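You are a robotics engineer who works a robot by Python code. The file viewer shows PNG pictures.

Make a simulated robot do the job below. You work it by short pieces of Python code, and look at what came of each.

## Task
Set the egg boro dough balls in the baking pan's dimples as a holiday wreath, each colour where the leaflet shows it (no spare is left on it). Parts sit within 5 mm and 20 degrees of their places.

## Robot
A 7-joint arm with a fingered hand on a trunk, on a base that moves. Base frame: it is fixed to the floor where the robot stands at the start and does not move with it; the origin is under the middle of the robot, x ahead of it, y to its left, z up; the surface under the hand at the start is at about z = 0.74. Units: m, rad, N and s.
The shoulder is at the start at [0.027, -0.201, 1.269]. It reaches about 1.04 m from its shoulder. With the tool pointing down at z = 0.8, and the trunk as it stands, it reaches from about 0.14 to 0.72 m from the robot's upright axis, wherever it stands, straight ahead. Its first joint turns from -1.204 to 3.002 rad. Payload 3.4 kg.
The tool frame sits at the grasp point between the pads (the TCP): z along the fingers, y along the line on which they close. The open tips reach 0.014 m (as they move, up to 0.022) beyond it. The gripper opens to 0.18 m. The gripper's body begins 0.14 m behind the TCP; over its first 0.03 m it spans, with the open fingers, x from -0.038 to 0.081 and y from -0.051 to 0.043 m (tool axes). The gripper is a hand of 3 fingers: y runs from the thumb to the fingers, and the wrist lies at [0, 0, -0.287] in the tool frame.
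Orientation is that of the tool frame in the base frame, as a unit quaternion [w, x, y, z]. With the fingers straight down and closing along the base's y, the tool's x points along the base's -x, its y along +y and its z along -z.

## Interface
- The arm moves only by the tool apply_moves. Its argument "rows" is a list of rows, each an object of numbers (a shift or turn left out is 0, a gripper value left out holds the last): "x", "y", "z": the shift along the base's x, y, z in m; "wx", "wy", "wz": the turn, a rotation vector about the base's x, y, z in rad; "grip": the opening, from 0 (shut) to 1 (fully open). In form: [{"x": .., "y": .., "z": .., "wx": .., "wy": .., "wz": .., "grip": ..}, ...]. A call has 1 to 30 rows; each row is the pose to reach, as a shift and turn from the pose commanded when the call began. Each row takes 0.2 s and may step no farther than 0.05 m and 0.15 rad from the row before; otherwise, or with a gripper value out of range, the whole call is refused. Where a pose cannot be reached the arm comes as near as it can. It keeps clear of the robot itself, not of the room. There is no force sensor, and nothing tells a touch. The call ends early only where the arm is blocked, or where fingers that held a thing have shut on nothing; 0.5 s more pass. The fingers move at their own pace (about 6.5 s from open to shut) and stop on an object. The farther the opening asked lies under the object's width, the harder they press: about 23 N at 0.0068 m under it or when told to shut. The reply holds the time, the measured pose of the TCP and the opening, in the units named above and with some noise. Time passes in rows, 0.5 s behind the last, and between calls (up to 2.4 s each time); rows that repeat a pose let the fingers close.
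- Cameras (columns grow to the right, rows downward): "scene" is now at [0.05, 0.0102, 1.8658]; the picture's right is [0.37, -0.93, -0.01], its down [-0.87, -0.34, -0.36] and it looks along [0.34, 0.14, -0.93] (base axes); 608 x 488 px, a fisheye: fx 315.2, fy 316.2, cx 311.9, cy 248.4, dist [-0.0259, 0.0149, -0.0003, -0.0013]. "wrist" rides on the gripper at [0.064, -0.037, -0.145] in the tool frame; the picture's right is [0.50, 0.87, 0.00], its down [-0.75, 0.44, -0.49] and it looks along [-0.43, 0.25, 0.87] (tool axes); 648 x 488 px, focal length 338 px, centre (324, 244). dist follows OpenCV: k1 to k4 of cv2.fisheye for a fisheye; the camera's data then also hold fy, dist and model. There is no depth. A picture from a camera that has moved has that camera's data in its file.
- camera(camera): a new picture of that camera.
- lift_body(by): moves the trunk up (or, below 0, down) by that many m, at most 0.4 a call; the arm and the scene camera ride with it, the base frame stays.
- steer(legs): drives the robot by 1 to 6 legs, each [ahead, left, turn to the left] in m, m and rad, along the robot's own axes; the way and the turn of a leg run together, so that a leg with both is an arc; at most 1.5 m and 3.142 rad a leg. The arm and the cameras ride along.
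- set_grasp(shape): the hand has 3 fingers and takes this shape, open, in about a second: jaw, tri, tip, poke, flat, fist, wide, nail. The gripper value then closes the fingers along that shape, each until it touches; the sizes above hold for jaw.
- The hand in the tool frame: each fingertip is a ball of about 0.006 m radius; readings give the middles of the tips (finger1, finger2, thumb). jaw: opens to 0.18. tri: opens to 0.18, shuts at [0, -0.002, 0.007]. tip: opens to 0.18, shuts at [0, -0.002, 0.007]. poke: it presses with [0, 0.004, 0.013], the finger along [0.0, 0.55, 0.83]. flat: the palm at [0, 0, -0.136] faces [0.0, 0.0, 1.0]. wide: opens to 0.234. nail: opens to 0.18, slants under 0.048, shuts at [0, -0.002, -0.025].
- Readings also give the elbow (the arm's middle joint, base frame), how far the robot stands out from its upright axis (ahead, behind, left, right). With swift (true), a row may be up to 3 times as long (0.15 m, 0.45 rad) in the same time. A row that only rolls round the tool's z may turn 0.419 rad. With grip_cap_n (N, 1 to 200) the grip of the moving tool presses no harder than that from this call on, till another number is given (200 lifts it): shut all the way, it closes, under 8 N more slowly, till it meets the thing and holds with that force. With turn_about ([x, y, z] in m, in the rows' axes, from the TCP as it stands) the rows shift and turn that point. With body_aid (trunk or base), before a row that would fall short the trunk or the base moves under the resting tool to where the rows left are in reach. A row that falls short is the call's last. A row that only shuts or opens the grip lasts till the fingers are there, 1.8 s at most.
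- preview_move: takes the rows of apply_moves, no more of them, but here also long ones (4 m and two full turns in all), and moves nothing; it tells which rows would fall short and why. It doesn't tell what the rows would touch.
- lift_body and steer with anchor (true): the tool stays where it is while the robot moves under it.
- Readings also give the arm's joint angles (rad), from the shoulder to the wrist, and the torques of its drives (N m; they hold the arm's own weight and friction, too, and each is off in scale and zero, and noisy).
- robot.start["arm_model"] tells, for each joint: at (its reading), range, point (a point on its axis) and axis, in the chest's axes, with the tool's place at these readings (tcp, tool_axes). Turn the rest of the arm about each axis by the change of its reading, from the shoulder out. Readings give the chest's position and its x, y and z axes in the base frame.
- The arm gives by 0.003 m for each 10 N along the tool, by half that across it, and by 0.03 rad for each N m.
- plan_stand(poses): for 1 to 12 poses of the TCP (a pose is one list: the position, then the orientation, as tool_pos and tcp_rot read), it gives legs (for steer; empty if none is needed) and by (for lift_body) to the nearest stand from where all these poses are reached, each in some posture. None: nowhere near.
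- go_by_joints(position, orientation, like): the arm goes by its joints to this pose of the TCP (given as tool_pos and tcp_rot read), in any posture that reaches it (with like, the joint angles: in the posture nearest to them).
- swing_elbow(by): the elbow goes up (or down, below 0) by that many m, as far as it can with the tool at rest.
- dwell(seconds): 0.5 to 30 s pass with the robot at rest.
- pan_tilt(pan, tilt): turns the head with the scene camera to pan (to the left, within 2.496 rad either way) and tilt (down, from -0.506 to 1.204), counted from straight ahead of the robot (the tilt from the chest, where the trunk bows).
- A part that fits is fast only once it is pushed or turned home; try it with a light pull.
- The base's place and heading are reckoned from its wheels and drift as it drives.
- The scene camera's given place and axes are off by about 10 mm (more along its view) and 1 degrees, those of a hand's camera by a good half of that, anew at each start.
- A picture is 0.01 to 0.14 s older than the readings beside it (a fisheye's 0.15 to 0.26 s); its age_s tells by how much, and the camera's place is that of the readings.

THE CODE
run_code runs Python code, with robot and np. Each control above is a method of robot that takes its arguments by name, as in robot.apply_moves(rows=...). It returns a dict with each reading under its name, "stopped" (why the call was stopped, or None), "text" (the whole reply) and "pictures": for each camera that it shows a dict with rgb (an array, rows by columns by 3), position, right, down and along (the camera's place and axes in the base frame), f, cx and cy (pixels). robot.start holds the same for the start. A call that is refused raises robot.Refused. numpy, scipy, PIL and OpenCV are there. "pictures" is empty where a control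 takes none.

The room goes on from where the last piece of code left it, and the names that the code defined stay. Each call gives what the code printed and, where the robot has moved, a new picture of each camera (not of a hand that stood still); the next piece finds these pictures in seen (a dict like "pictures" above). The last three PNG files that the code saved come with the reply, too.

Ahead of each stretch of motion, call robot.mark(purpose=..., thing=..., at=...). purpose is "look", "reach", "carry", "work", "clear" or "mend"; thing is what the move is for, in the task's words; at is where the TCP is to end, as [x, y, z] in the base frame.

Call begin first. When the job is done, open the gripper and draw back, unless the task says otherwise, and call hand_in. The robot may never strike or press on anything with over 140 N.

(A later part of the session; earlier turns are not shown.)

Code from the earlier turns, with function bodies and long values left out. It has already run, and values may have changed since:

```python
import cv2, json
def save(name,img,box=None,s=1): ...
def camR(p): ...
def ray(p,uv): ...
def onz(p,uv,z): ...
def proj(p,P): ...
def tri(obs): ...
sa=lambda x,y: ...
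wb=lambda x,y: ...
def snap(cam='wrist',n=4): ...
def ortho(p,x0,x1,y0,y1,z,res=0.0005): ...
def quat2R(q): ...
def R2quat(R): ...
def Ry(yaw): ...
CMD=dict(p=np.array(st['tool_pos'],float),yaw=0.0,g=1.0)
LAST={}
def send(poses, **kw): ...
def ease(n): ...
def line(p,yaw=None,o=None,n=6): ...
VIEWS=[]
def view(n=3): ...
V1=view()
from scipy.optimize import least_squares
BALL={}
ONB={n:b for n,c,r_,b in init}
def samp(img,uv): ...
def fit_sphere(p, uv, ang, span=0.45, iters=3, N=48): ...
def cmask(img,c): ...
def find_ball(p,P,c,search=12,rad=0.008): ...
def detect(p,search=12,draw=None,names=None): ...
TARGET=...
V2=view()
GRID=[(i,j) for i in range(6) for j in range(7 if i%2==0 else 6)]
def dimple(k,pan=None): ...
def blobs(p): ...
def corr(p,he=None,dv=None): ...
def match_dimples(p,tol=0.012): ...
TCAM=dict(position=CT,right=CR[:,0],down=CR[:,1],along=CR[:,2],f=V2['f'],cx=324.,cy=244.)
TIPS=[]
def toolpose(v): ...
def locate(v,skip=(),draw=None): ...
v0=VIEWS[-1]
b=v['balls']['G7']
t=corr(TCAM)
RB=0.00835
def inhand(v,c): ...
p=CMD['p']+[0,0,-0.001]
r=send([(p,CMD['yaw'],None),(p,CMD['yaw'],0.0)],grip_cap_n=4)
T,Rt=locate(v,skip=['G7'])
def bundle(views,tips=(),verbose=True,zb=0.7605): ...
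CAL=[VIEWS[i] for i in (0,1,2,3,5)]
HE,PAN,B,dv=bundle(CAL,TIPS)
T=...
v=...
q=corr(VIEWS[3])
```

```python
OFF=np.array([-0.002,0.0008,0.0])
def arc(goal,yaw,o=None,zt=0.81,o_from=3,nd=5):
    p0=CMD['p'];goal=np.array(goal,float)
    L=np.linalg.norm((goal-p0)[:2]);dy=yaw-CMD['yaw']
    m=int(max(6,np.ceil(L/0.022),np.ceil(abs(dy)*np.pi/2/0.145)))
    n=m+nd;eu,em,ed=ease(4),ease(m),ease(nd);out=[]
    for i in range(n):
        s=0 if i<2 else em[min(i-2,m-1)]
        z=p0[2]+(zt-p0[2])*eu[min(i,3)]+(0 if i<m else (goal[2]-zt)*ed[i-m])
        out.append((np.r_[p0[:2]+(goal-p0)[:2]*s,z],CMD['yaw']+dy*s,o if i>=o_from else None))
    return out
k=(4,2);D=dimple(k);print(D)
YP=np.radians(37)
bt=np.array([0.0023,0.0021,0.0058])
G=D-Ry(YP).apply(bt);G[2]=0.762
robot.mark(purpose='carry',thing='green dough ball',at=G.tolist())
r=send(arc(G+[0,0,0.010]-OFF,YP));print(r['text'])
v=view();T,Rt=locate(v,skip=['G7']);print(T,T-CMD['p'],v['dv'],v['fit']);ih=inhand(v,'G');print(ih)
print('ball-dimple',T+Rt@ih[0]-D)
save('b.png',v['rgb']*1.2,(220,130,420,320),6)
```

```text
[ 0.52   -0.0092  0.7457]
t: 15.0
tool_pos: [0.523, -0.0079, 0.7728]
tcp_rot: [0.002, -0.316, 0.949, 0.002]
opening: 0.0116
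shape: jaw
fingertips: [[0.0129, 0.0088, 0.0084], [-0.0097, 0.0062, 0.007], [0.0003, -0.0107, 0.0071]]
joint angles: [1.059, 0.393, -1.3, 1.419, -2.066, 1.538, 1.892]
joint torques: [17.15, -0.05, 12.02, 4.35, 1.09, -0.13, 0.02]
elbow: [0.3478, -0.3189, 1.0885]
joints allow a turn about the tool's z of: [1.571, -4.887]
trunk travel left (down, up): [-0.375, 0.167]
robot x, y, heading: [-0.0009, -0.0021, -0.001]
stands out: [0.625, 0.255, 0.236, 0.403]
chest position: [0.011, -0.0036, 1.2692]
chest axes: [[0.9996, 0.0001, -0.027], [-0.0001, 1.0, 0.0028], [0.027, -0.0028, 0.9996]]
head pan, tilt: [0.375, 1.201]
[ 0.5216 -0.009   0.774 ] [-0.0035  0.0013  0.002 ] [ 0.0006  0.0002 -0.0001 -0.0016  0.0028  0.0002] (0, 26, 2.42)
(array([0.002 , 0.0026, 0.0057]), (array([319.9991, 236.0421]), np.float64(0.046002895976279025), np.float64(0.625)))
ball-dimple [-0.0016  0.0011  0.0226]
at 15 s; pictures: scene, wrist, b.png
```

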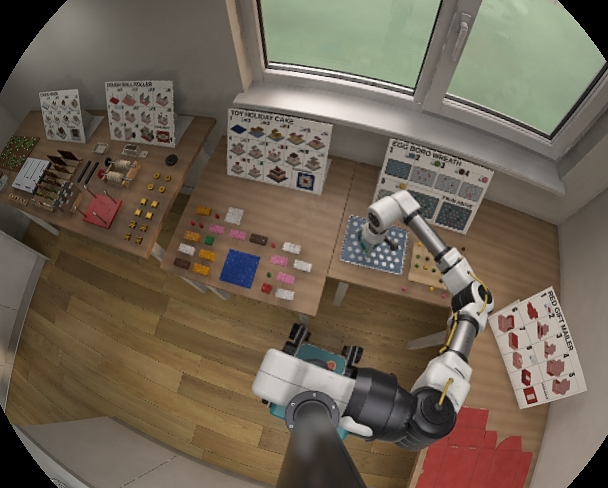

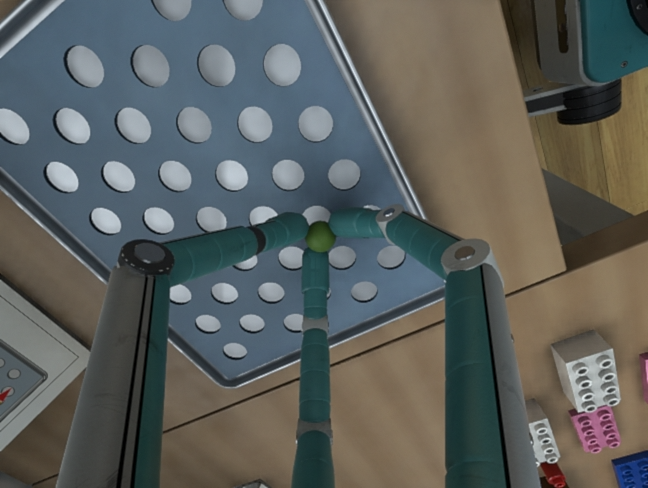

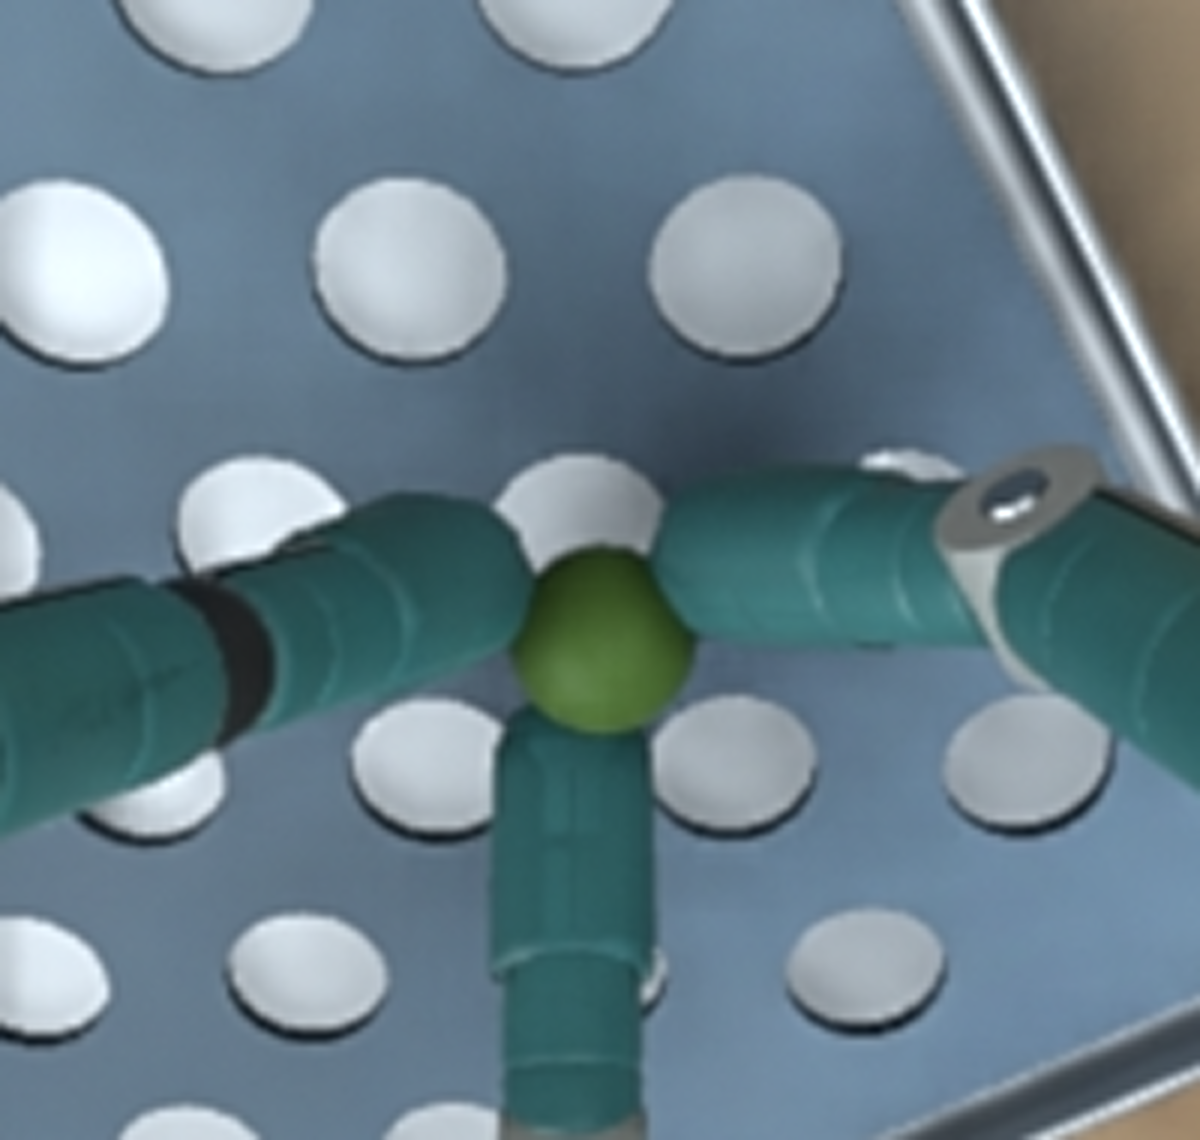

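```python
v=VIEWS[-1];q=corr(v)
def exp_area(q,D,r=0.00835):
    th=np.linspace(0,2*np.pi,24,endpoint=False)
    return cv2.contourArea(proj(q,D+r*np.c_[np.cos(th),np.sin(th),0*th]).astype(np.float32))
for k_,b in v['dimples'].items(): print(k_,np.round(b[0]),np.round(proj(q,dimple(k_))[0]-b[0],2),round(b[1]/exp_area(q,dimple(k_)),2))
D1=dimple((4,3));print(q['position']-D1)
save('a.png',ortho(q,D1[0]-0.045,D1[0]+0.045,D1[1]-0.045,D1[1]+0.045,PAN[2],0.0001)*1.2)
```

```text
(4, 6) [175.   8.] [ -2.84 -12.05] 0.38
(5, 5) [245.   8.] [ -1.86 -12.  ] 0.38
(4, 5) [218.  64.] [-0.58  0.88] 1.0
(5, 4) [283.  64.] [-0.27  0.42] 1.07
(2, 6) [86. 66.] [0.23 0.15] 0.97
(3, 5) [152.  65.] [0.13 0.31] 0.99
(4, 4) [255. 123.] [0.06 0.2 ] 1.06
(5, 3) [316. 123.] [0.09 0.34] 1.09
(1, 5) [ 73. 125.] [ 0.09 -0.11] 0.97
(2, 5) [134. 125.] [0.06 0.09] 0.99
(3, 4) [195. 124.] [0.22 0.19] 1.03
(0, 6) [ 13. 126.] [-0.98 -0.58] 0.86
(4, 3) [288. 174.] [ 0.44 -0.06] 1.07
(5, 2) [344. 173.] [0.32 0.03] 1.09
(2, 4) [175. 175.] [ 0.31 -0.  ] 1.02
(3, 3) [232. 175.] [-0.28 -0.09] 1.02
(0, 5) [ 62. 176.] [ 0.09 -0.09] 0.96
(1, 4) [119. 176.] [ 0.21 -0.12] 1.0
(0, 4) [106. 220.] [ 0.03 -0.09] 0.97
(1, 3) [159. 220.] [ 0.1  -0.11] 1.0
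(4, 0) [364. 290.] [-0.12 -0.11] 0.93
(1, 1) [225. 292.] [-0.14 -0.09] 0.98
(2, 1) [271. 291.] [ 0.08 -0.04] 0.97
(0, 1) [208. 323.] [0.04 0.09] 0.92
(1, 0) [252. 322.] [ 0.03 -0.02] 0.94
(0, 0) [235. 350.] [-0.08  0.13] 0.9
[-0.0383 -0.0463  0.1832]
at 15 s; pictures: a.png
```

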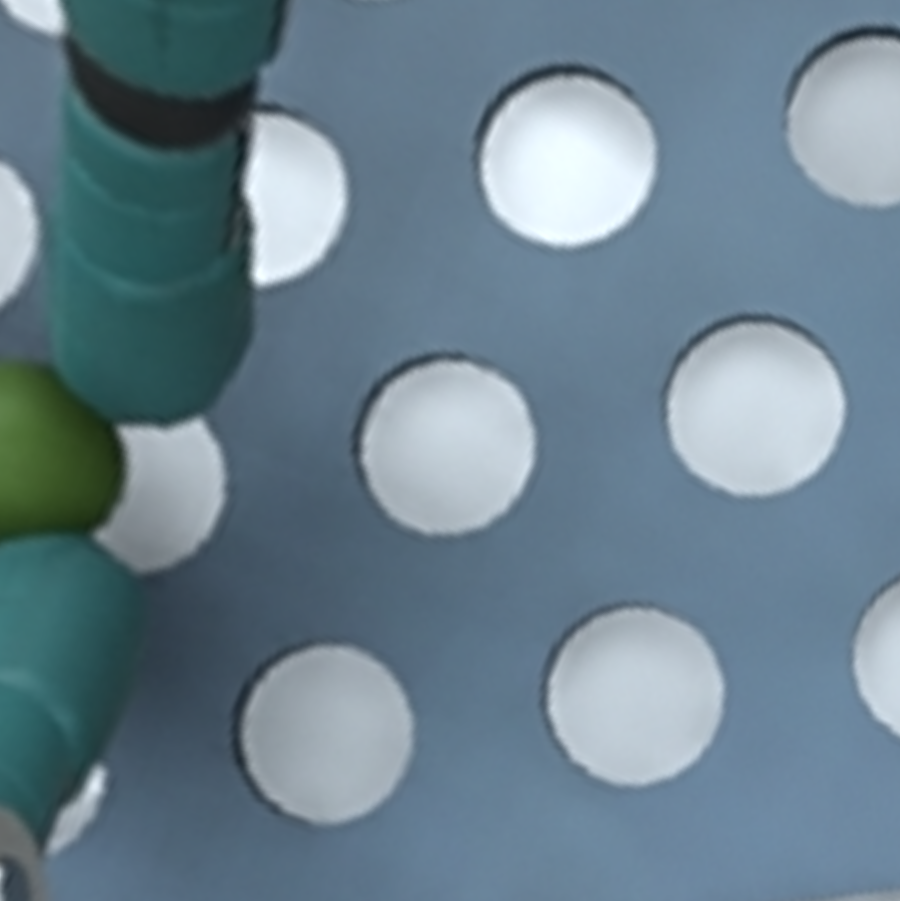

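```python
def match_dimples(p,tol=0.012):
    q=corr(p);out={}
    G=np.array([dimple(k) for k in GRID])
    for uv,a in blobs(p):
        if not(26<uv[0]<622 and 28<uv[1]<465): continue
        X=onz(q,uv,PAN[2])[0];d=np.linalg.norm(G-X,axis=1)
        if d.min()<tol and 0.7<a/exp_area(q,G[d.argmin()])<1.25: out[GRID[d.argmin()]]=(uv,a)
    p['dimples']=out;return out
v=VIEWS[-1];T,Rt=locate(v,skip=['G7']);print(T,T-CMD['p'],v['dv'],v['fit'])
CAL.append(v)
HE,PAN,B,dv=bundle(CAL,TIPS);BALL.update(B)
for w,d in zip(CAL,dv): w['dv']=d
T,Rt=toolpose(v);ih=inhand(v,'G');D=dimple(k);e=T+Rt@ih[0]-D;print(T,T-CMD['p'],ih[0],e)
assert np.linalg.norm(e[:2])<0.004
goal=CMD['p']+[-e[0],-e[1],0.762-T[2]]
r=send(line(goal,n=3));print(r['tool_pos'],CMD['p'],r['joint torques'],r['fingertips'])
v=view();T,Rt=locate(v,skip=['G7']);print(T,T-CMD['p'],v['dv'],v['fit']);ih=inhand(v,'G');print(ih)
print('ball-dimple',T+Rt@ih[0]-D)
save('b.png',v['rgb']*1.2,(220,130,420,320),6)
```

```text
[ 0.5216 -0.0089  0.7737] [-0.0035  0.0014  0.0017] [ 0.0004  0.0002 -0.0005 -0.001   0.0011 -0.0001] (0, 23, 0.21)
rms 0.39812793140316566 
he [ 0.0034 -0.005  -0.0138  0.0081  0.0104  0.0057  0.0011] [0.0003 0.0003 0.0005 0.0009 0.001  0.0014 0.0021] 
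pan [ 0.5637 -0.0349  0.7458  0.1243  0.0309  0.027 ] [0.0005 0.0006 0.0005 0.0016 0.0001 0.0001] 
z [0.7482 0.7604] [0.0004 0.0003] 
 [[ 0.0002  0.0001 -0.0001 -0.0009  0.0001  0.001 ]
 [-0.0003 -0.0001  0.0002 -0.0001 -0.0001 -0.0003]
 [ 0.0002  0.0003  0.0003  0.0009 -0.0007 -0.0012]
 [-0.0002 -0.0003  0.0003  0.0013  0.0007  0.0001]
 [ 0.     -0.0001 -0.0002 -0.0007 -0.0002  0.0002]
 [ 0.0001  0.0001 -0.0004 -0.0007  0.0006  0.0001]]
[ 0.5214 -0.009   0.7739] [-0.0036  0.0012  0.0019] [0.002  0.0027 0.0058] [-0.0015  0.0012  0.0222]
[0.524, -0.0098, 0.7614] [ 0.5266 -0.0115  0.7601] [16.87, -0.32, 11.45, 3.67, 0.99, -0.26, -0.04] [[0.0129, 0.0088, 0.0084], [-0.0097, 0.0062, 0.007], [0.0003, -0.0107, 0.0071]]
[ 0.5235 -0.0105  0.7614] [-0.0031  0.001   0.0013] [-0.0014  0.0004 -0.0003 -0.0017  0.0012  0.0009] (0, 24, 0.25)
(array([0.0021, 0.0026, 0.0056]), (array([319.929 , 235.9633]), np.float64(0.04612081177031641), np.float64(0.6875)))
ball-dimple [ 0.0005 -0.0004  0.0099]
at 16 s; pictures: scene, wrist, b.png
```

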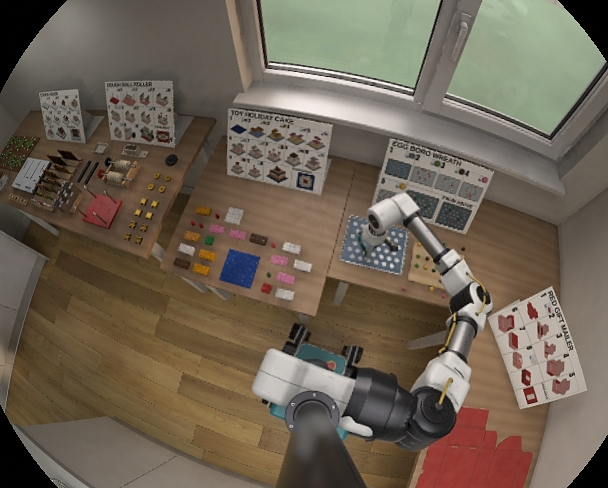

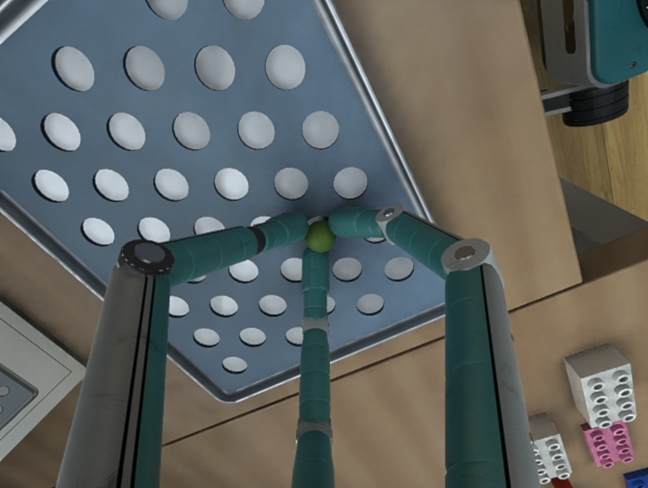

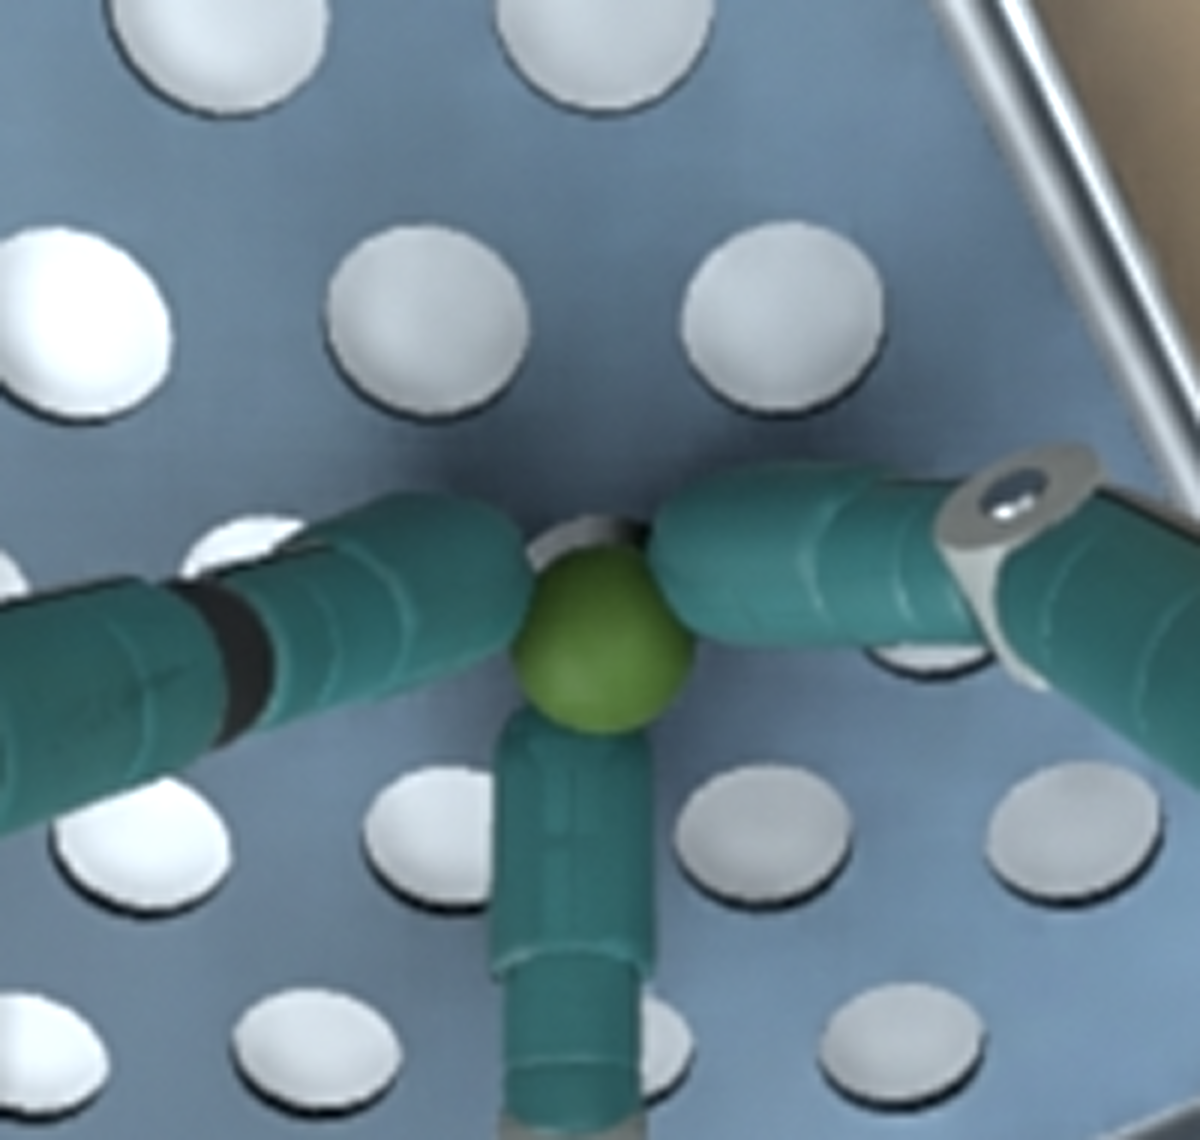

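```python
robot.mark(purpose='clear',thing='green dough ball',at=T.tolist())
r=send([(CMD['p'],CMD['yaw'],0.026)]);print(r['t'],r['tool_pos'],r['opening'],r['joint torques'],r['fingertips'])
v=view();T,Rt=locate(v,skip=['G7']);print(T,T-CMD['p'],v['dv'],v['fit']);ih=inhand(v,'G');print(ih)
print('ball-dimple',T+Rt@ih[0]-D)
save('b.png',v['rgb']*1.2,(220,130,420,320),6)
```

```text
17.7 [0.5239, -0.0099, 0.7589] 0.0279 [17.43, 0.68, 12.09, 4.34, 1.11, -0.09, 0.05] [[0.0186, 0.0109, 0.0072], [-0.0169, 0.0101, 0.0067], [-0.0004, -0.0185, 0.0072]]
[ 0.5236 -0.0103  0.7608] [-0.003   0.0012  0.0007] [ 0.0003 -0.0006 -0.     -0.0011  0.0015  0.0001] (0, 25, 0.28)
(array([0.0022, 0.0043, 0.0096]), (array([322.6507, 233.736 ]), np.float64(0.04514363005546014), np.float64(0.7708333333333334)))
ball-dimple [-0.0005  0.0011  0.0053]
at 18 s; pictures: scene, wrist, b.png
```

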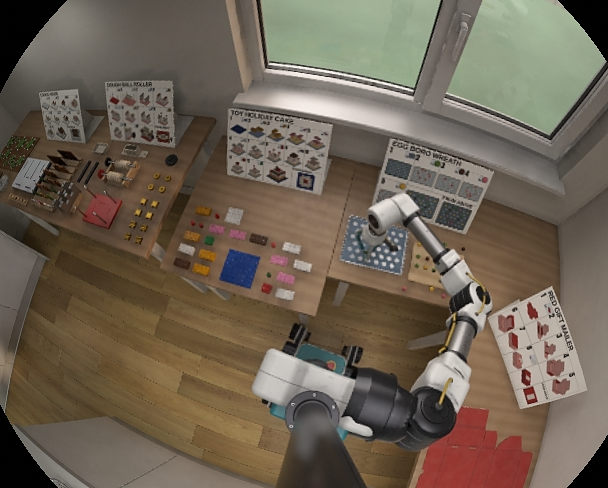

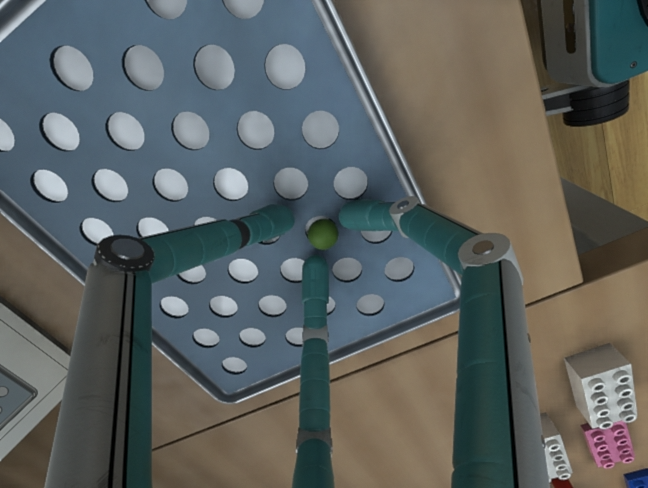

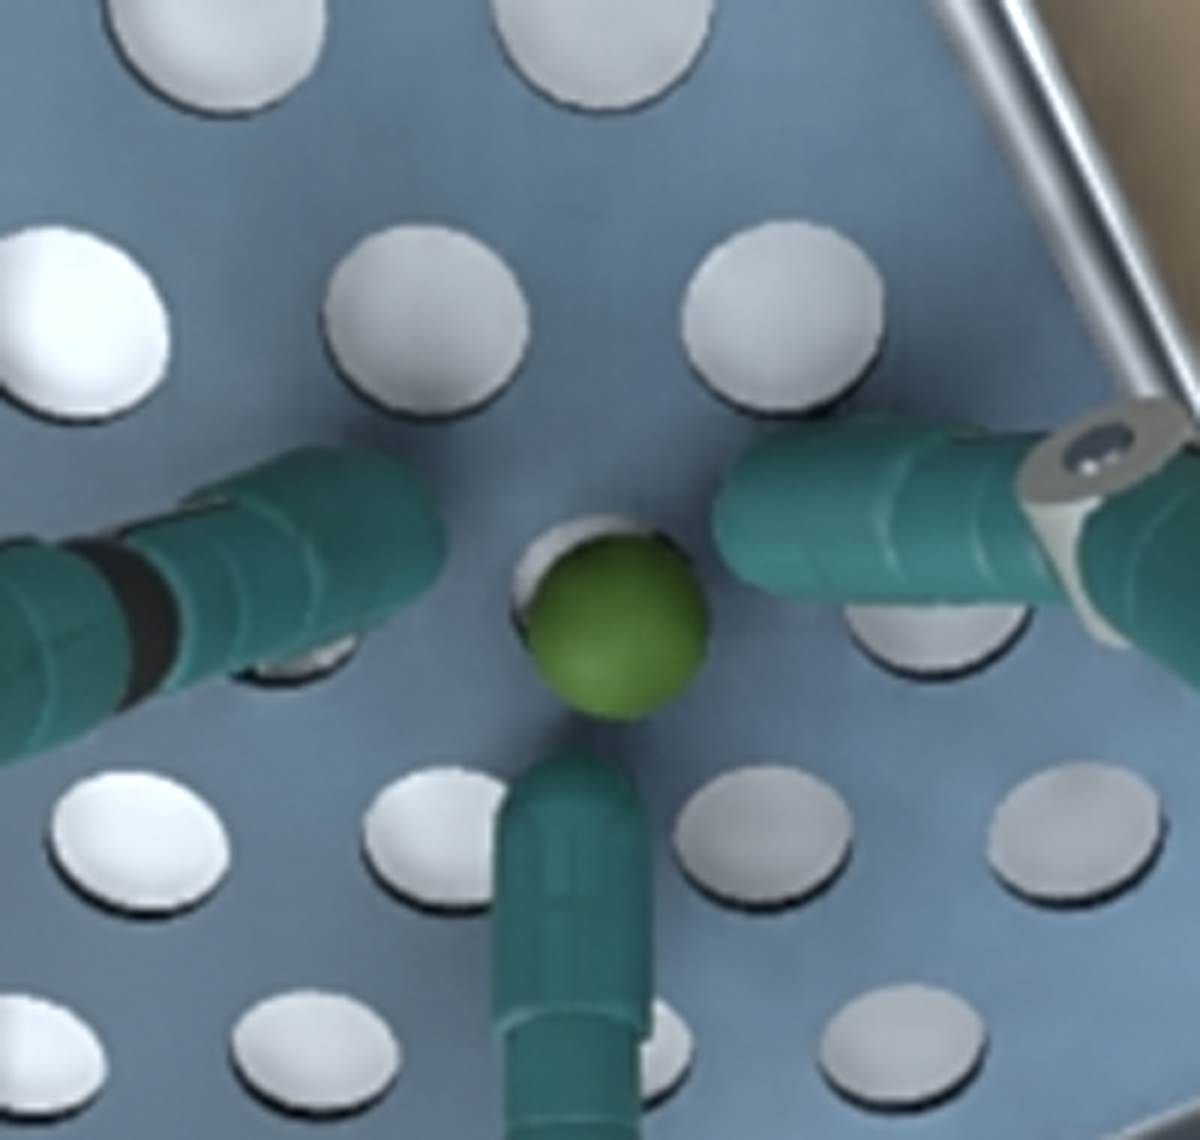

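```python
PLACED={k:('G7',T+Rt@ih[0])};BALL.pop('G7')
ZSEAT=0.7515
BOARD=np.array([[0.632,-0.1785],[0.6565,-0.398],[0.500,-0.416],[0.475,-0.195]])
def board_dist(P):
    c=BOARD.mean(0);u=(BOARD[0]-BOARD[3]+BOARD[1]-BOARD[2])/2;w=(BOARD[0]-BOARD[1]+BOARD[3]-BOARD[2])/2
    hu,hw=np.linalg.norm(u)/2,np.linalg.norm(w)/2;d=P[:,:2]-c
    q=np.c_[abs(d@u/2/hu)-hu,abs(d@w/2/hw)-hw,P[:,2]-0.752]
    return np.linalg.norm(np.maximum(q,0),axis=1)
def finger_pts(T,yaw,o):
    P=[];R=[]
    for a in np.radians([150,30,-90])+yaw:
        for s in np.arange(0,0.032,0.002):
            r_=o/2+0.0068+s*np.sin(0.6)
            P.append(T+[r_*np.cos(a),r_*np.sin(a),-0.0072+s*np.cos(0.6)]);R.append(min(0.007,0.0063+s*0.15))
    return np.array(P),np.array(R)
def clearance(T,yaw,o,others,board=False):
    P,R=finger_pts(T,yaw,o);c=1
    if len(others): c=(np.linalg.norm(P[:,None]-np.array(others)[None],axis=2)-R[:,None]-RB).min()
    if board: c=min(c,(board_dist(P)-R).min())
    return c
OPEN=0.024;ZG=0.0082
YS=np.radians(np.arange(7,118,3))
def pick_cl(n,balls=None):
    balls=balls or BALL
    return np.array([clearance(balls[n]+[0,0,ZG],y,OPEN,[P for m,P in balls.items() if m!=n],not ONB[n]) for y in YS])
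def place_cl(k,bt=np.zeros(3),placed=None):
    placed=placed if placed is not None else [P for m,P in PLACED.values()]
    out=[]
    for y in YS:
        T=dimple(k)-Ry(y).apply(bt);T[2]=0.7612
        out.append(clearance(T,y,OPEN,placed))
    return np.array(out)
def choose(c1,c2,y0):
    J=-np.minimum(c1,0.005)[:,None]*1000-np.minimum(c2,0.004)[None]*1000+0.6*(abs(YS-y0)[:,None]+abs(YS[:,None]-YS[None]))+0.15*abs(YS-YP)[None]
    i,j=np.unravel_index(J.argmin(),J.shape);return i,j
PLAN=[('G4',(2,1)),('G2',(0,2)),('G5',(4,4)),('G0',(0,3)),('G1',(1,4)),('G3',(2,5)),('B1',(1,1)),('B2',(3,4)),('P0',(3,1)),('P1',(0,4)),('P2',(4,3)),('P3',(5,2)),('P5',(5,3)),('Y0',(0,0)),('Y2',(4,0)),('Y3',(2,3)),('Y4',(4,6)),('Y1',(0,6))]
bb=dict(BALL);pl=[P for m,P in PLACED.values()];y0=YP
for n,k_ in PLAN:
    c1,c2=pick_cl(n,bb),place_cl(k_,placed=pl);i,j=choose(c1,c2,y0);y0=YS[j]
    print(n,k_,round(np.degrees(YS[i])),round(c1[i]*1000,1),round(np.degrees(YS[j])),round(c2[j]*1000,1))
    bb.pop(n);pl.append(np.r_[dimple(k_)[:2],ZSEAT])
for c in TARGET: assert sorted(TARGET[c])==sorted([k_ for n,k_ in PLAN+[('G7',(4,2))] if n[0]==c])
OFFS=[(w['cmd'][0],toolpose(w)[0]-w['cmd'][0]) for w in [VIEWS[i] for i in (1,2,6,7,8)]]
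print(OFFS)
```

```text
G4 (2, 1) 43 5.9 43 25.6
G2 (0, 2) 43 9.4 43 30.2
G5 (4, 4) 94 5.5 94 27.7
G0 (0, 3) 94 5.5 103 4.2
G1 (1, 4) 85 5.7 85 27.4
G3 (2, 5) 85 13.8 85 6.4
B1 (1, 1) 58 5.5 37 2.2
B2 (3, 4) 37 16.0 37 2.2
P0 (3, 1) 37 10.6 37 1.6
P1 (0, 4) 85 5.2 103 4.2
P2 (4, 3) 97 31.1 97 2.2
P3 (5, 2) 97 5.1 100 2.4
P5 (5, 3) 97 8.8 97 2.2
Y0 (0, 0) 97 59.9 97 14.8
Y2 (4, 0) 97 33.3 97 26.9
Y3 (2, 3) 97 40.0 97 14.8
Y4 (4, 6) 97 13.4 97 27.7
Y1 (0, 6) 97 -6.6 97 14.8
[(array([ 0.51, -0.29,  0.93]), array([-0.0014, -0.0004,  0.0002])), (array([ 0.502, -0.216,  0.81 ]), array([-0.0023,  0.0009,  0.0001])), (array([ 0.5251, -0.0103,  0.772 ]), array([-0.0036,  0.0012,  0.0019])), (array([ 0.5266, -0.0115,  0.7601]), array([-0.0031,  0.001 ,  0.0013])), (array([ 0.5266, -0.0115,  0.7601]), array([-0.003 ,  0.0012,  0.0007]))]
at 18 s; pictures: none, as the robot has not moved
```

```python
q=corr(V1);fl=lambda x,y:(647-((x+.5)/2-.5),487-((y+.5)/2-.5))
c0=onz(q,fl(850,314),0.74)[0];nrm=np.array([-np.sin(PAN[3]),np.cos(PAN[3]),0])
d=ray(q,fl(898,2))[0];print('leaflet',c0,q['position']+d*((c0-q['position'])@nrm)/(d@nrm))
c1=onz(q,fl(229,309),0.74)[0];d=ray(q,fl(128,2))[0];print('leaflet',c1,q['position']+d*((c1-q['position'])@nrm)/(d@nrm))
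NAME={'G':'green dough ball','B':'brown dough ball','P':'pink dough ball','Y':'yellow dough ball'}
OFFS=[(np.r_[w['cmd'][0][:2],w['cmd'][1]],toolpose(w)[0]-w['cmd'][0]) for w in [VIEWS[i] for i in (1,2,6,7,8)]]
def off(p,yaw):
    X=np.array([a for a,b in OFFS])/[0.25,0.25,3.];Y=np.array([b for a,b in OFFS]);m=Y.mean(0);x=np.r_[p[:2],yaw]/[0.25,0.25,3.]
    K=np.exp(-.5*((X[:,None]-X[None])**2).sum(2));kx=np.exp(-.5*((X-x)**2).sum(1))
    return m+kx@np.linalg.solve(K+0.08*np.eye(len(X)),Y-m)
ST={}
def reach(n,k):
    i,j=choose(pick_cl(n),place_cl(k),CMD['yaw']);yaw=YS[i]
    G=BALL[n]+[0,0,ZG]
    robot.mark(purpose='reach',thing=NAME[n[0]],at=G.tolist())
    r=send(arc(G-off(G,yaw),yaw,OPEN));assert not r['stopped']
    v=view(2);T,Rt=locate(v);OFFS.append((np.r_[CMD['p'][:2],yaw],T-CMD['p']))
    ih=inhand(v,n[0]);X=onz(corr(v),ih[1][0],BALL[n][2])[0]
    ST.update(n=n,k=k,err=X+[0,0,ZG]-T)
    print('reach',n,'yaw',round(np.degrees(yaw)),'fit',v['fit'],'off',T-CMD['p'],'err',ST['err'],'tool',ih[0],'moved',X-BALL[n],'tq',r['joint torques'][:4])
    return v
def grip():
    n,e=ST['n'],ST['err'];assert np.linalg.norm(e[:2])<0.004 and abs(e[2])<0.003
    ps=[]
    p=CMD['p'].copy()
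    if np.linalg.norm(e[:2])>0.0012 or abs(e[2])>0.001:
        p=p+e*[1,1,0.7];ps=[(p,CMD['yaw'],0.0)]
    r=send(ps+[(p,CMD['yaw'],0.0)],grip_cap_n=4);assert not r['stopped']
    v=view(2);ih=inhand(v,n[0]);ST['bt']=ih[0]
    print('grip',r['opening'],r['fingertips'],'ball',ih[0],ih[1],'tq',r['joint torques'][:4])
    assert 0.007<r['opening']<0.02 and np.linalg.norm(ih[0][:2])<0.006
    return v
def crop(v): return cv2.resize(np.clip(v['rgb'][150:310,235:395]*1.25,0,255),None,fx=3,fy=3,interpolation=cv2.INTER_CUBIC)
n,k=PLAN[0]
a=reach(n,k);b=grip()
save('b.png',np.hstack([crop(a),crop(b)]))
```

```text
leaflet [ 0.7622 -0.3905  0.74  ] [ 0.8434 -0.3803  0.8909]
leaflet [0.7193 0.0321 0.74  ] [0.8052 0.0428 0.8888]
reach G4 yaw 43 fit (7, 20, 0.21) off [-0.0018  0.0019  0.0001] err [-0.0004 -0.001   0.0002] tool [ 0.0008 -0.0004  0.0085] moved [0.0001 0.0002 0.    ] tq [15.61, 5.39, 13.11, 3.67]
grip 0.012 [[0.0106, 0.0071, 0.0073], [-0.0114, 0.0063, 0.0061], [-0.0002, -0.0127, 0.0075]] ball [0.0007 0.0005 0.0078] (array([315.3162, 234.3287]), np.float64(0.04560583735943265), np.float64(0.5833333333333334)) tq [15.46, 4.73, 12.38, 3.54]
at 23 s; pictures: scene, wrist, b.png
```

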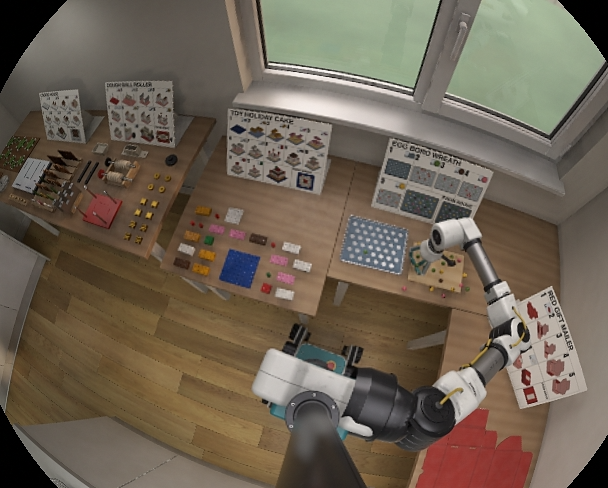

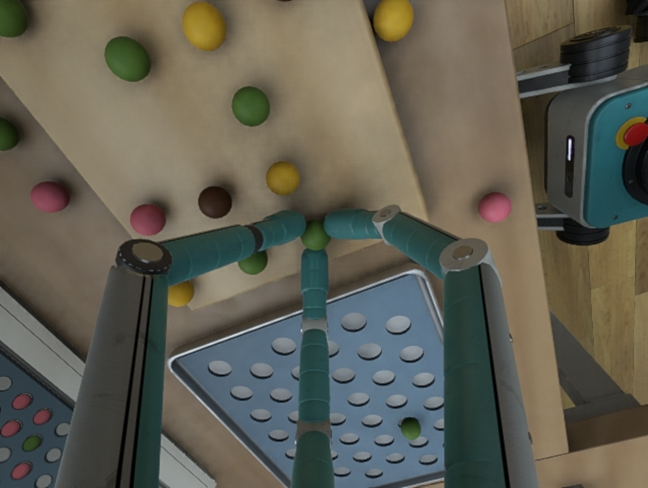

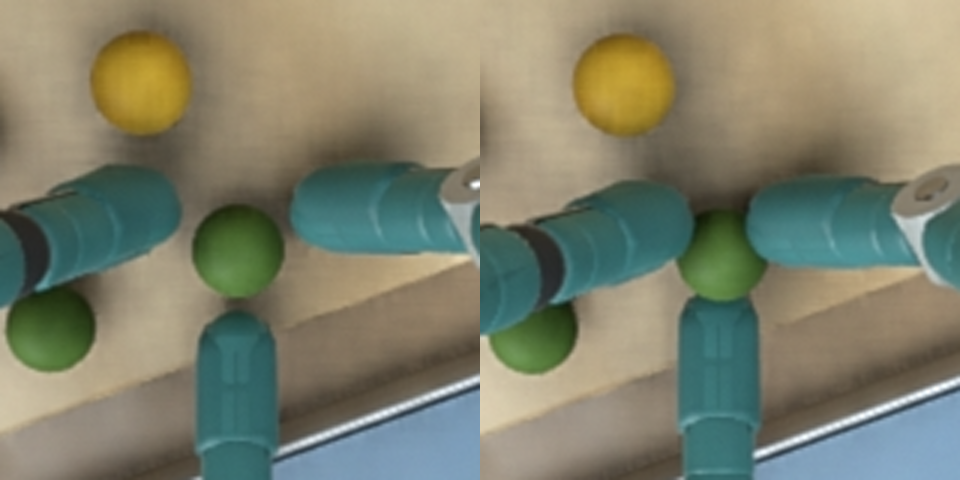

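```python
def held(v,c,z=0.008):
    ih=inhand(v,c)
    if ih is None: return None,None
    return onz(corr(TCAM),ih[1][0],z)[0],ih
ZP=0.7614
def carry():
    n,k=ST['n'],ST['k'];bt,ih=held(VIEWS[-1],n[0]);D=dimple(k)
    c=place_cl(k,bt);j=(-np.minimum(c,0.004)*1000+0.6*abs(YS-CMD['yaw'])+0.15*abs(YS-YP)).argmin();yaw=YS[j]
    G=D-Ry(yaw).apply(bt);G[2]=ZP
    robot.mark(purpose='carry',thing=NAME[n[0]],at=G.tolist())
    BALL.pop(n,None)
    r=send(arc(G-off(G,yaw),yaw,nd=6));assert not r['stopped']
    v=view(2);T,Rt=locate(v);OFFS.append((np.r_[CMD['p'][:2],yaw],T-CMD['p']))
    bt,ih=held(v,n[0]);e=T+Rt@bt-D;ST['err']=np.r_[-e[:2],ZP-T[2]];ST['T']=T
    print('carry',k,'yaw',round(np.degrees(yaw)),'cl',round(c[j]*1000,1),'fit',v['fit'],'off',T-CMD['p'],'err',ST['err'],'tool',ih[0],'open',r['opening'],'tq',r['joint torques'][:4])
    return v
def release():
    n,k,e=ST['n'],ST['k'],ST['err'];assert np.linalg.norm(e[:2])<0.004 and abs(e[2])<0.003
    ps=[];p=CMD['p'].copy()
    if np.linalg.norm(e[:2])>0.0018 or e[2]<-0.0015:
        p=p+e*[1,1,0.7];ps=[(p,CMD['yaw'],None)]
    robot.mark(purpose='clear',thing=NAME[n[0]],at=(ST['T']+p-CMD['p']).tolist())
    r=send(ps+[(p,CMD['yaw'],OPEN)]);assert not r['stopped']
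    v=view(2);T,Rt=locate(v);ih=inhand(v,n[0]);X=onz(corr(v),ih[1][0],ZSEAT)[0]
    PLACED[k]=(n,X);print('release',r['t'],r['opening'],'ball-dimple',X-dimple(k),'by size',T+Rt@ih[0]-dimple(k))
    assert np.linalg.norm((X-dimple(k))[:2])<0.004
    return v
a=carry();b=release()
save('b.png',np.hstack([crop(a),crop(b)]))
```

```text
carry (2, 1) yaw 43 cl 26.1 fit (0, 17, 0.44) off [-0.0033  0.002   0.0019] err [-0.0001 -0.0008 -0.0005] tool [0.0011 0.0002 0.0068] open 0.013 tq [18.42, -1.02, 11.29, 3.99]
release 27.6 0.022 ball-dimple [0.     0.0009 0.0057] by size [-0.      0.0007  0.0061]
at 28 s; pictures: scene, wrist, b.png
```

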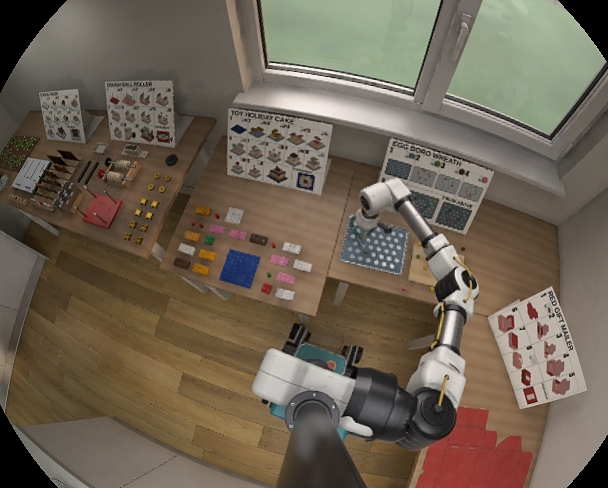

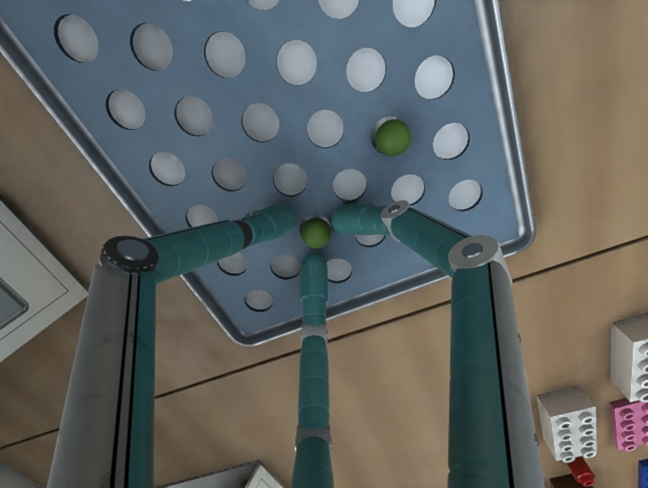

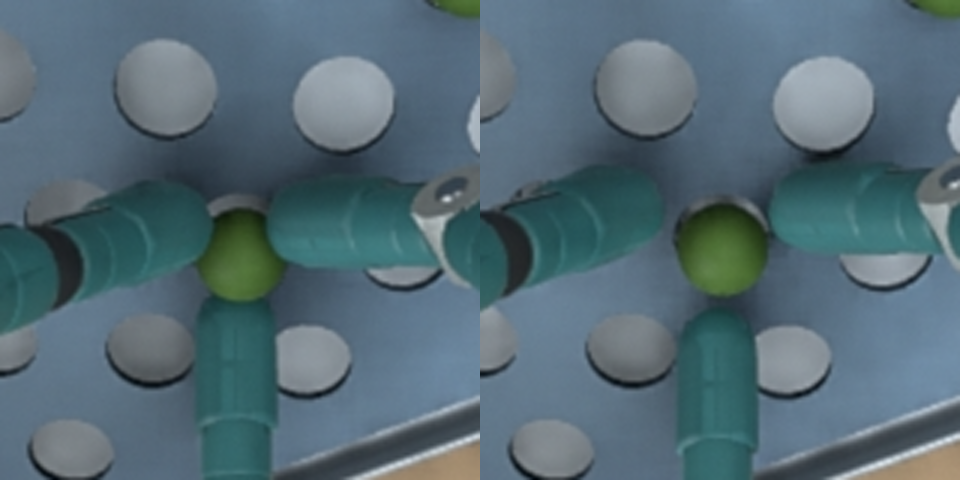

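```python
def cycle(i):
    n,k=PLAN[i]
    vs=[reach(n,k),grip(),carry(),release()]
    return np.hstack([crop(v)[60:420,60:420] for v in vs])
out=[cycle(i) for i in (1,2)]
save('b.png',np.vstack(out))
```

```text
reach G2 yaw 43 fit (7, 11, 0.2) off [-0.0036  0.0018  0.0013] err [ 0.0016 -0.0002 -0.001 ] tool [-0.0011 -0.0012  0.0094] moved [0.     0.0001 0.    ] tq [16.8, 3.9, 11.84, 3.05]
grip 0.0136 [[0.0105, 0.0075, 0.0066], [-0.0112, 0.0057, 0.0073], [0.0002, -0.0112, 0.0071]] ball [0.0005 0.0005 0.0083] (array([315.2031, 234.286 ]), np.float64(0.04549396446832964), np.float64(0.6041666666666666)) tq [17.13, 4.18, 12.09, 3.51]
carry (0, 2) yaw 43 cl 31.3 fit (0, 19, 0.35) off [-0.0035  0.0014  0.0018] err [-0.0001  0.0003  0.    ] tool [-0.0011  0.0015  0.0113] open 0.0118 tq [19.49, -0.56, 9.86, 4.29]
release 37.2 0.023 ball-dimple [-0.0002 -0.0007  0.0057] by size [-0.0014 -0.004   0.0126]
reach G5 yaw 94 fit (9, 0, 0.17) off [-0.003   0.0009  0.0006] err [ 0.0005  0.0009 -0.0001] tool [-0.001  -0.0005  0.0087] moved [-0.  0.  0.] tq [15.19, 6.41, 12.69, 2.48]
grip 0.0122 [[0.0109, 0.0076, 0.0067], [-0.0102, 0.0063, 0.0069], [0.0002, -0.0132, 0.0072]] ball [0.0005 0.0003 0.0089] (array([314.7568, 233.5626]), np.float64(0.045371810654966545), np.float64(0.5833333333333334)) tq [15.23, 5.7, 13.05, 2.3]
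carry (4, 4) yaw 94 cl 26.9 fit (0, 14, 0.69) off [-0.0034  0.001   0.0017] err [-0.0002  0.0007 -0.0007] tool [ 0.002  -0.0007  0.006 ] open 0.0131 tq [16.9, 1.34, 12.47, 3.35]
release 47.5 0.0243 ball-dimple [-0.0006 -0.0005  0.0057] by size [-0.0003 -0.001   0.0068]
at 48 s; pictures: scene, wrist, b.png
```

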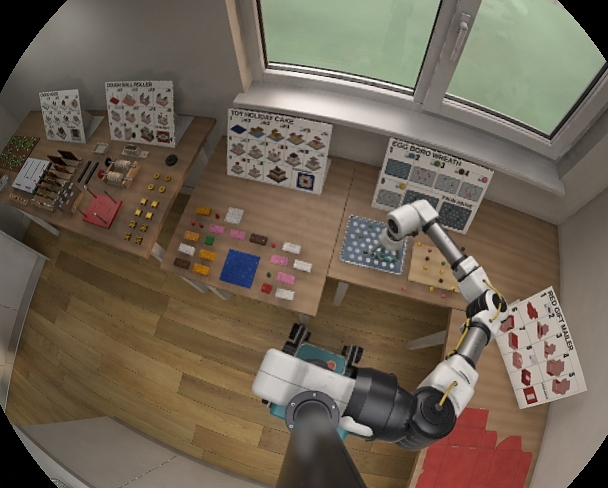

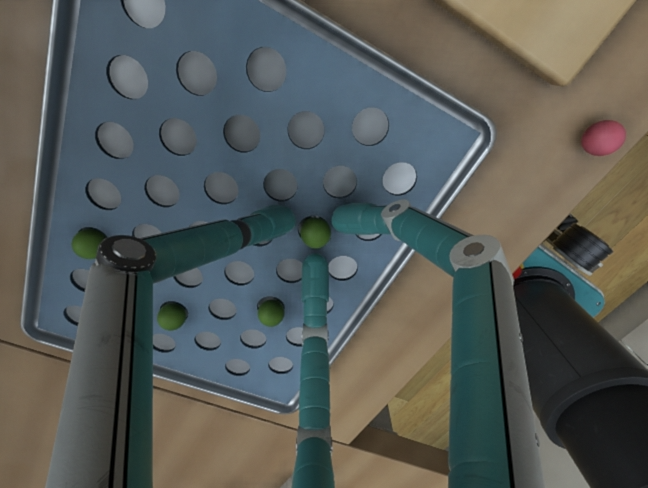

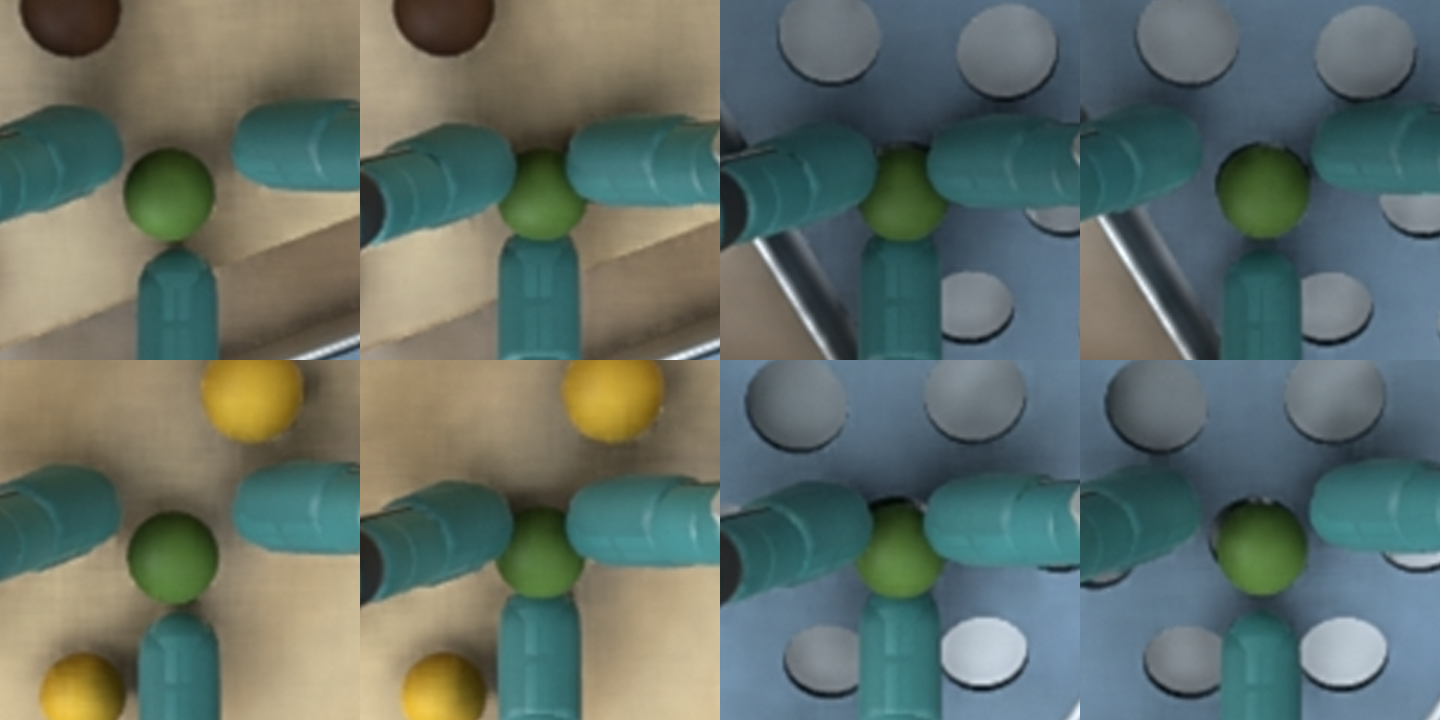

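```python
def pan2w(u,w,z):
    c,s=np.cos(PAN[3]),np.sin(PAN[3]);u=np.asarray(u,float);w=np.asarray(w,float)
    return np.stack([PAN[0]+c*u-s*w,PAN[1]+s*u+c*w,0*u+z],-1)
def w2pan(P):
    c,s=np.cos(PAN[3]),np.sin(PAN[3]);d=np.asarray(P)[...,:2]-PAN[:2]
    return np.stack([c*d[...,0]+s*d[...,1],-s*d[...,0]+c*d[...,1]],-1)
def panview(v,z,res=0.0004):
    U,Wd=np.meshgrid(np.arange(0.12,-0.12,-res),np.arange(0.14,-0.14,-res),indexing='ij')
    uv=proj(corr(v),pan2w(U.ravel(),Wd.ravel(),z)).astype(np.float32).reshape(*U.shape,2)
    return cv2.remap(v['rgb'].astype(np.float32),uv[...,0],uv[...,1],cv2.INTER_CUBIC)*1.25
print(len(VIEWS))
vl=VIEWS[-1];vm=VIEWS[12]
for obs in ([(corr(vl),(491,132)),(corr(VIEWS[3]),(350,286)),(corr(V2),(359,255))],[(corr(vl),(27,333)),(corr(vm),(246,344)),(corr(VIEWS[8]),(230,401))]):
    X,e=tri(obs);print(X,w2pan(X),e)
save('a.png',np.vstack([np.hstack([panview(V1,0.7468),panview(vl,0.7468)]),np.hstack([panview(vm,0.7468),panview(VIEWS[16],0.7468)])]))
```

```text
21
[ 0.4869 -0.1621  0.7513] [-0.092  -0.1166] [0.06854843836487898, 0.7297543480914951, 0.5683515601818514]
[0.6424 0.0991 0.7466] [0.0947 0.1233] [1.5335356196027363, 0.5865783709894679, 0.5904305417864298]
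at 48 s; pictures: a.png
```

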